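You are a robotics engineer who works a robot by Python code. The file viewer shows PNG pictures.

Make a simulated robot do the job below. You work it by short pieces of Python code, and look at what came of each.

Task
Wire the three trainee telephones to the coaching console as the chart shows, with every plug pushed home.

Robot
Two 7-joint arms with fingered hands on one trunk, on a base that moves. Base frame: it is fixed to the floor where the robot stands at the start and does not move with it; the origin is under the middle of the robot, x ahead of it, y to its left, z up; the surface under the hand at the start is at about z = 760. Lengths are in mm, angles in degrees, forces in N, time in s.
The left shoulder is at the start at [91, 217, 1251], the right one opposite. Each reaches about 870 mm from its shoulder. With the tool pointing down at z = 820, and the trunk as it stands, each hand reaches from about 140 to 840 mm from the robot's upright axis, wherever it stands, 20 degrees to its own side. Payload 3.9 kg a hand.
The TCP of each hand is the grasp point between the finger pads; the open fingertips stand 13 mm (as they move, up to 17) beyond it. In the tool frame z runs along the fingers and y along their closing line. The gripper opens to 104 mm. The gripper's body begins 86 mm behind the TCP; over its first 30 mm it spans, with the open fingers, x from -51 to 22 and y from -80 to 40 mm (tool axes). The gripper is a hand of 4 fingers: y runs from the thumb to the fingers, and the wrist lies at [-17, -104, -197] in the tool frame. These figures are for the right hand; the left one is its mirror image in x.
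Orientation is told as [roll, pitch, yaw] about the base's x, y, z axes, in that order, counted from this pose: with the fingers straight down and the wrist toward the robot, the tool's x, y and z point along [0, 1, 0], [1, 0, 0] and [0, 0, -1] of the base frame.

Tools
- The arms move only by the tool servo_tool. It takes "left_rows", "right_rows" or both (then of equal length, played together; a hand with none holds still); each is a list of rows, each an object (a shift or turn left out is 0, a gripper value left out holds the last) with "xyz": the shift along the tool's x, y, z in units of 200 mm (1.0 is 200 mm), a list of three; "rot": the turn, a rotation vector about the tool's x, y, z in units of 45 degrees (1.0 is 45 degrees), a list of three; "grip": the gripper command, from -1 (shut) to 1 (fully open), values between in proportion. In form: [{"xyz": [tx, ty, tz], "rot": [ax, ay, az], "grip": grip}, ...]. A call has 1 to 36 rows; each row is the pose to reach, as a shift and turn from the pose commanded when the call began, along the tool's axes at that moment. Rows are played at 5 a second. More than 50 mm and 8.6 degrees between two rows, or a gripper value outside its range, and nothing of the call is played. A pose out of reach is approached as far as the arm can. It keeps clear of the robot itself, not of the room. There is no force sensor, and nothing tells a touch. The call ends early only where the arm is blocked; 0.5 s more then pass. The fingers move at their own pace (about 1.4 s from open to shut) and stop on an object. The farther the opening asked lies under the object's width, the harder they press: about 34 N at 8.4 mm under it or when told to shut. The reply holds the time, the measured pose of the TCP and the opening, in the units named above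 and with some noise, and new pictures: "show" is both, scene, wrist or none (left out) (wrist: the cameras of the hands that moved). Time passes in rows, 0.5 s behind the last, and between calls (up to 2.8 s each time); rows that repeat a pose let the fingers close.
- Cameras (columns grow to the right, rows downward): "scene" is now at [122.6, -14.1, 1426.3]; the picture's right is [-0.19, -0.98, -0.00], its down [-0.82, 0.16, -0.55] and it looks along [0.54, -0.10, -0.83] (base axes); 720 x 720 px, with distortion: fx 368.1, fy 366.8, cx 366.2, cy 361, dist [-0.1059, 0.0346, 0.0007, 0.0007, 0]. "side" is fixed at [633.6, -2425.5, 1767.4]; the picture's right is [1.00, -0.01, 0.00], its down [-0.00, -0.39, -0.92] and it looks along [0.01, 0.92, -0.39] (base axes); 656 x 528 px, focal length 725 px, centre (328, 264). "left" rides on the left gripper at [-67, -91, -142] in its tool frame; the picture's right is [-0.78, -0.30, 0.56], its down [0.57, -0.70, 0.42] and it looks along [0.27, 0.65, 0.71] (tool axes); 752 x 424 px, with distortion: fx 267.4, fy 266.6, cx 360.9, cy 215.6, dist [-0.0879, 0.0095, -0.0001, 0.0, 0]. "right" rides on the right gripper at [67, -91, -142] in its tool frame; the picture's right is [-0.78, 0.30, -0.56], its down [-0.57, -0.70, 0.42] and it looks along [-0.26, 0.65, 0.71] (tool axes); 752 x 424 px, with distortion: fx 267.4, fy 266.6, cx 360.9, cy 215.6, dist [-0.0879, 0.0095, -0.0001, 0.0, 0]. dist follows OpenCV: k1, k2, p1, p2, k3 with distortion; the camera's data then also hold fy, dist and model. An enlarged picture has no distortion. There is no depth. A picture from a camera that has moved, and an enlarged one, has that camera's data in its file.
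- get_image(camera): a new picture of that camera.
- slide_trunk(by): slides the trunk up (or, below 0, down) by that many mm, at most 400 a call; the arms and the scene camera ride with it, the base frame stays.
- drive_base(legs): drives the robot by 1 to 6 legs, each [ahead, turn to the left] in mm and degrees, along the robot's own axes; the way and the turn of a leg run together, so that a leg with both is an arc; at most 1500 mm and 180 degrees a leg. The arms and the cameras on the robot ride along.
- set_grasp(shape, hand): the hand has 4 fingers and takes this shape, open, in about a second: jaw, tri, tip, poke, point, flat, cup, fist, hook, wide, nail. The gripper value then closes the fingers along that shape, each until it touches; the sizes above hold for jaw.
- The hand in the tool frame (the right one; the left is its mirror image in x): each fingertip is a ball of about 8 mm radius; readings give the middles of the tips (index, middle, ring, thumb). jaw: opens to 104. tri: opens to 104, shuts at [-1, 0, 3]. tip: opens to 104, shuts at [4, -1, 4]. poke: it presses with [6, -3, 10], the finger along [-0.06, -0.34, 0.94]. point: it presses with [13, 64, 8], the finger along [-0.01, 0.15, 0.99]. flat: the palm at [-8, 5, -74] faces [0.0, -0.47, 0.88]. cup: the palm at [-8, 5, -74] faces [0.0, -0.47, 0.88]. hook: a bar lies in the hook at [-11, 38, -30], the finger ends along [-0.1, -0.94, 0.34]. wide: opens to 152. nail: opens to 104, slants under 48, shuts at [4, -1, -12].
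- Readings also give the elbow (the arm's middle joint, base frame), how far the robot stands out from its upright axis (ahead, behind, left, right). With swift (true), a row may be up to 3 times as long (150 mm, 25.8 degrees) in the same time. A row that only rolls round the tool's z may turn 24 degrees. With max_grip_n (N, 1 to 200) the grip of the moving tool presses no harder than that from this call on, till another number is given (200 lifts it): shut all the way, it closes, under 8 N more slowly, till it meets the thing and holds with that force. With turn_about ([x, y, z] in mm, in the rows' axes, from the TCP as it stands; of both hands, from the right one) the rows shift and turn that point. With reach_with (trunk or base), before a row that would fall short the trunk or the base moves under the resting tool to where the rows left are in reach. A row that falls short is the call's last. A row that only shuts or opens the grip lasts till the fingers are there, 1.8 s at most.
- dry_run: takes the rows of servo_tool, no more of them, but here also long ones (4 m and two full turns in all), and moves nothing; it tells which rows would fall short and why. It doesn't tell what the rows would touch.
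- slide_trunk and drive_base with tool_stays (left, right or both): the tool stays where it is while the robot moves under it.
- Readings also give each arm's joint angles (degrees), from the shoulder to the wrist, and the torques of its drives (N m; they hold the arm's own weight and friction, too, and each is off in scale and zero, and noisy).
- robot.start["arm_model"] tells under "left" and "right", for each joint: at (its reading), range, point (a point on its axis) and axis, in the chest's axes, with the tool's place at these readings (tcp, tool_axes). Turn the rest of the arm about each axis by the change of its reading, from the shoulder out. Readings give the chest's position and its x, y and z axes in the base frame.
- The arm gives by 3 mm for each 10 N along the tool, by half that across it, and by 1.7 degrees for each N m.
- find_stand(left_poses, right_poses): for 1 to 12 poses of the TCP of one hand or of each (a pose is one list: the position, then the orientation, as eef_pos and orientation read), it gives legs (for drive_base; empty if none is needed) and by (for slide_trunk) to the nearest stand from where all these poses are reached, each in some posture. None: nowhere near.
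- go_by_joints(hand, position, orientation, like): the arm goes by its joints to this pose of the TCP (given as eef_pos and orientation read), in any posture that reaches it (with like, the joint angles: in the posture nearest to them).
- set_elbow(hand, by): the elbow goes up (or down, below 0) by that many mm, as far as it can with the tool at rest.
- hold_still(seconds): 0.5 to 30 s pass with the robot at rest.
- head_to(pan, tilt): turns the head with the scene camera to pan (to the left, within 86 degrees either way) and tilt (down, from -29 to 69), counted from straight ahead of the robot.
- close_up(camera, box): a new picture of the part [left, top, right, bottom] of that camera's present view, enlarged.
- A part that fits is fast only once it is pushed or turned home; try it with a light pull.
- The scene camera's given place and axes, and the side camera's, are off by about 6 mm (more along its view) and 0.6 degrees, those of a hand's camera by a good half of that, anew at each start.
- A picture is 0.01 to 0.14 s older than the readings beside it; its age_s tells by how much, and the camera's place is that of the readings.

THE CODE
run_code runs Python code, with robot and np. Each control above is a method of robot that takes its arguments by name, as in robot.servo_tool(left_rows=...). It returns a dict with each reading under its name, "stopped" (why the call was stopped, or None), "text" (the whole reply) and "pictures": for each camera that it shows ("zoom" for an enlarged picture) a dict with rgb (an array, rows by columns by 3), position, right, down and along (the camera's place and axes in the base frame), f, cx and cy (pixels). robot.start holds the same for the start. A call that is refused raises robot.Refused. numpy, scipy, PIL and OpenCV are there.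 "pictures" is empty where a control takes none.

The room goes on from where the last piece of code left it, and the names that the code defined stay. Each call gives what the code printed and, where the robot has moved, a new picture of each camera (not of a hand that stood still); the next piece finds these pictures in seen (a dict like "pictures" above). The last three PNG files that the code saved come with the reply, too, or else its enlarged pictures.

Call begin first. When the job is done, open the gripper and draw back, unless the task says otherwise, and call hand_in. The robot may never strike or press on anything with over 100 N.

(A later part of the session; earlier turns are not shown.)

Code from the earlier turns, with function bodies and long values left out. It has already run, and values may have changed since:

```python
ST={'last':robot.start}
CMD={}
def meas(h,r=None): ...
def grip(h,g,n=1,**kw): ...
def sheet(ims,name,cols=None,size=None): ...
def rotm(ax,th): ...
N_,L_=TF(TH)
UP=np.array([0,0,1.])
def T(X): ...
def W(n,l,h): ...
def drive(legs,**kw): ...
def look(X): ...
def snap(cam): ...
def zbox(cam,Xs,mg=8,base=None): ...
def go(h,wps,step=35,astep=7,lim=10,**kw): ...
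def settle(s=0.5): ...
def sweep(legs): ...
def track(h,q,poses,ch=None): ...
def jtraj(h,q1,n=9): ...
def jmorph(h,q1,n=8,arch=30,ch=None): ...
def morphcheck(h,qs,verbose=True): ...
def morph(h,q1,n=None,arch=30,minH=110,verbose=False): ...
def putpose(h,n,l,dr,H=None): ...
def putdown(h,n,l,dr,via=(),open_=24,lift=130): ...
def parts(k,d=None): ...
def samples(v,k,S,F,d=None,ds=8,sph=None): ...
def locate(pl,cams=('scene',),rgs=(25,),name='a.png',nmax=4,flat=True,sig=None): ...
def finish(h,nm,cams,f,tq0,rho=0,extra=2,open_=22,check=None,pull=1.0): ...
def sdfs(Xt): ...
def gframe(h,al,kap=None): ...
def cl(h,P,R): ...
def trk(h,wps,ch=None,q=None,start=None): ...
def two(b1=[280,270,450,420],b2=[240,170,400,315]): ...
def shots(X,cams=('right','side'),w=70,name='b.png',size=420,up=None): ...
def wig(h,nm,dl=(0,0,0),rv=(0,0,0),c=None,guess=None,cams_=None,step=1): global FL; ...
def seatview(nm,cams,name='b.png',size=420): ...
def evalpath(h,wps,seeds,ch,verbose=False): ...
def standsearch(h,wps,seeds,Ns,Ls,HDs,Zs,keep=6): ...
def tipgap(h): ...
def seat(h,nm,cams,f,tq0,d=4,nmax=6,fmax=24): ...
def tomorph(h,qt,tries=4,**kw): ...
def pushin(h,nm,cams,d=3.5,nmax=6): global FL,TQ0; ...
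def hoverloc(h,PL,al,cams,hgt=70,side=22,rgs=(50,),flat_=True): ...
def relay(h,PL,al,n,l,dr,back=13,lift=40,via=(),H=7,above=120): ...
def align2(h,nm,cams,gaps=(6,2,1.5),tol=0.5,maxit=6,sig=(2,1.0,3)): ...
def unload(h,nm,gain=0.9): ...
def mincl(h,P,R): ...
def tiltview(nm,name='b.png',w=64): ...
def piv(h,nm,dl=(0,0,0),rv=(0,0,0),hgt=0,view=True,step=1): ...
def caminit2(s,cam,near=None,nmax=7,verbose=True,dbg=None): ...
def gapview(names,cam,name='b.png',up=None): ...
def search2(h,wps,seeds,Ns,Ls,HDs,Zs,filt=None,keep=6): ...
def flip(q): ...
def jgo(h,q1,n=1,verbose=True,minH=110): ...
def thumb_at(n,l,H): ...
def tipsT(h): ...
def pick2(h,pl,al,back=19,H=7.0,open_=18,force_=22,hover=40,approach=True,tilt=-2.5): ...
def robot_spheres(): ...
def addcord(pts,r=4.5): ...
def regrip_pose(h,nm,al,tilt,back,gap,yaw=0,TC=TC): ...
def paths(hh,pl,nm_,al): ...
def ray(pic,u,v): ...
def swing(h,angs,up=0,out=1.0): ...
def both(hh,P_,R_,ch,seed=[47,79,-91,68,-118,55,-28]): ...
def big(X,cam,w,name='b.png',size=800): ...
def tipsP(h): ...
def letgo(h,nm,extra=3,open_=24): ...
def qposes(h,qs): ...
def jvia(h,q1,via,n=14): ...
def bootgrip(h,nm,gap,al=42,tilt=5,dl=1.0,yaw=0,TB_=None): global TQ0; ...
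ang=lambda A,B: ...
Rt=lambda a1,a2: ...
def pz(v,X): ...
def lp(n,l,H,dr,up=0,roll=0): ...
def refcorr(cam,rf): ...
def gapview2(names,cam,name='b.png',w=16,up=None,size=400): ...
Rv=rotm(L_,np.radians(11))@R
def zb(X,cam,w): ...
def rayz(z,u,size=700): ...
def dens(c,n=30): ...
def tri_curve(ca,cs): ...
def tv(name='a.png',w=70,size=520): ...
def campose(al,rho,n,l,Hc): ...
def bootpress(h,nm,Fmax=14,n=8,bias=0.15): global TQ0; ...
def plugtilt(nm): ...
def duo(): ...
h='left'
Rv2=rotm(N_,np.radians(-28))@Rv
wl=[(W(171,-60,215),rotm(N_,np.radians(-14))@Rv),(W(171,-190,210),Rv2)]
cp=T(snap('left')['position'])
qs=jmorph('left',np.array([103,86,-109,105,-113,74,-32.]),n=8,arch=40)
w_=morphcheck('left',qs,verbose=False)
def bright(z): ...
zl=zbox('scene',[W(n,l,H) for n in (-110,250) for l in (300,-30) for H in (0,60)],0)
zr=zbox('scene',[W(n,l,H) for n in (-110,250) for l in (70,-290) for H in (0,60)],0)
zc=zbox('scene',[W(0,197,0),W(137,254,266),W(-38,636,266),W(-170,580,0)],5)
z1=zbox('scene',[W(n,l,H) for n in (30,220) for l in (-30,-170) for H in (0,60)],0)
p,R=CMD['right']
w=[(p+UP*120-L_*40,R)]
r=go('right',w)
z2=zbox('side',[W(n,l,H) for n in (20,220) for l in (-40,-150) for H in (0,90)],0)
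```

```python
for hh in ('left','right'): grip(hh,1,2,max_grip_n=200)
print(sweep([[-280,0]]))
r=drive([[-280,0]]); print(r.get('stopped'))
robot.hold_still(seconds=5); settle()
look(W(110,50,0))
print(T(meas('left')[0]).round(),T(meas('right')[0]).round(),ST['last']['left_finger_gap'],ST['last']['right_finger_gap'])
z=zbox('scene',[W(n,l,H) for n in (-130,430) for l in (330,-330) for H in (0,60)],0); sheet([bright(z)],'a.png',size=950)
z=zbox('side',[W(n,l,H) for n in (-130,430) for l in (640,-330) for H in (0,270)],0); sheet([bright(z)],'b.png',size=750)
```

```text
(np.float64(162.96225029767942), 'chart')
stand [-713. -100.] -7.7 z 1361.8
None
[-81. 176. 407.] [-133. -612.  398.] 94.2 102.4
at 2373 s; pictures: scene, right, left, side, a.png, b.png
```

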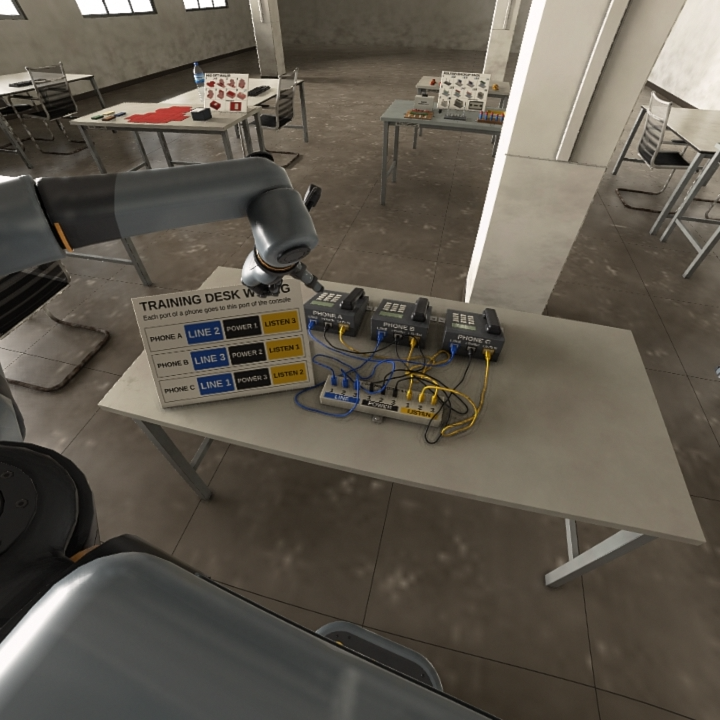

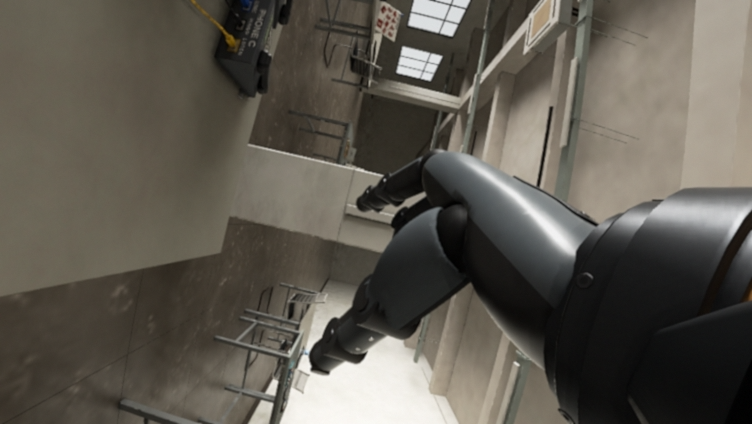

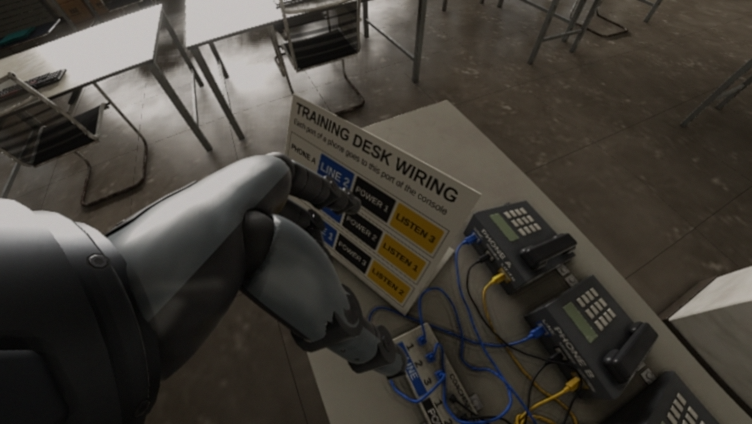

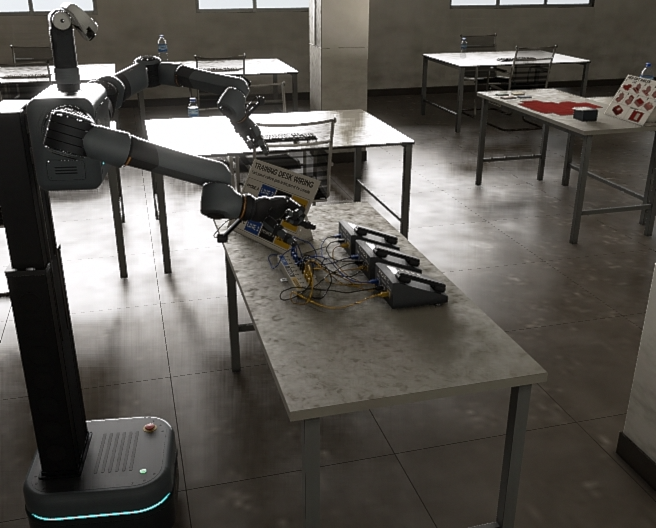

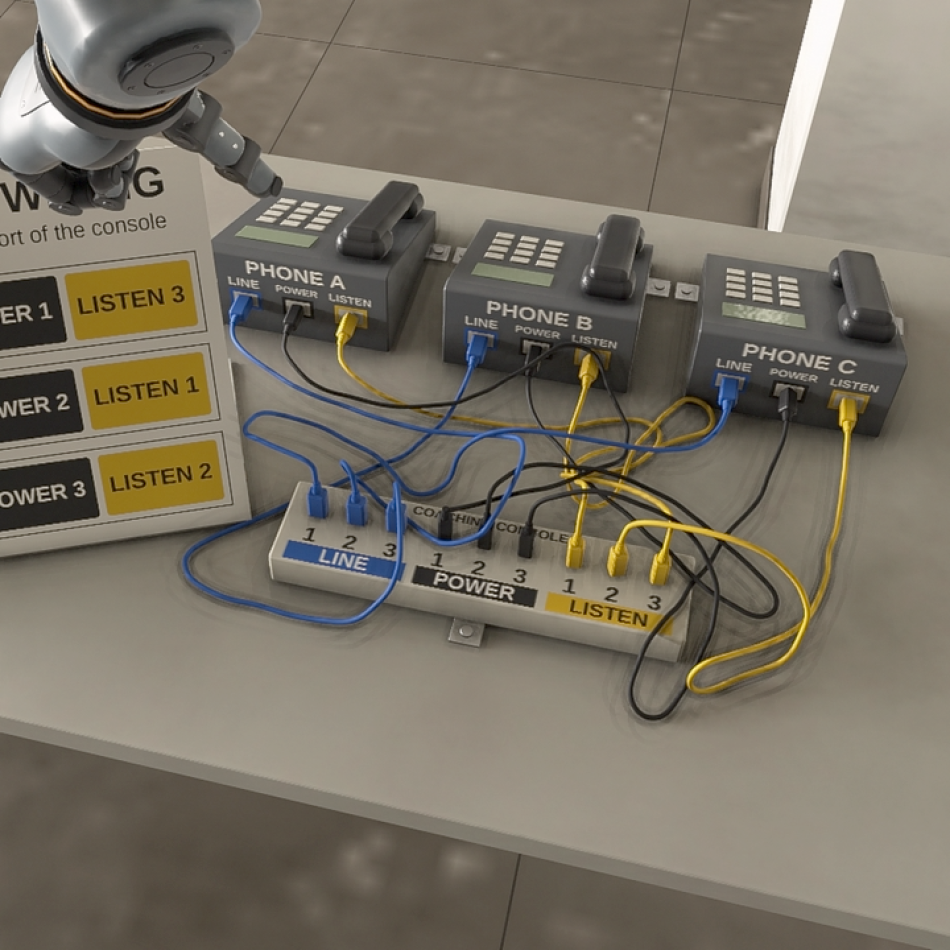

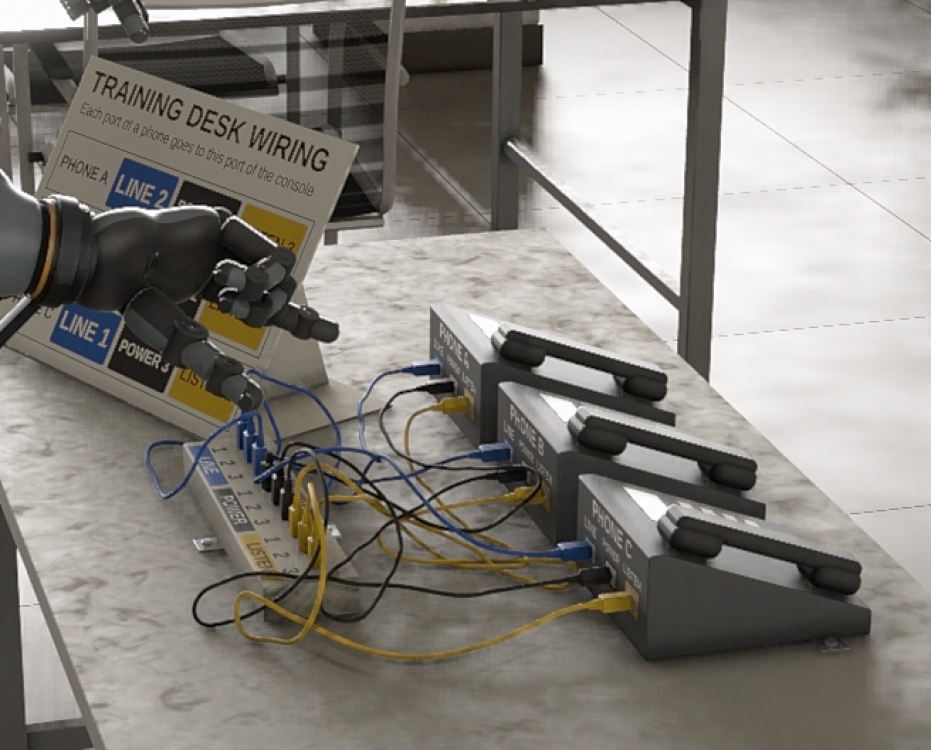

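Request:
hand_in()

```text
Handed in.
```

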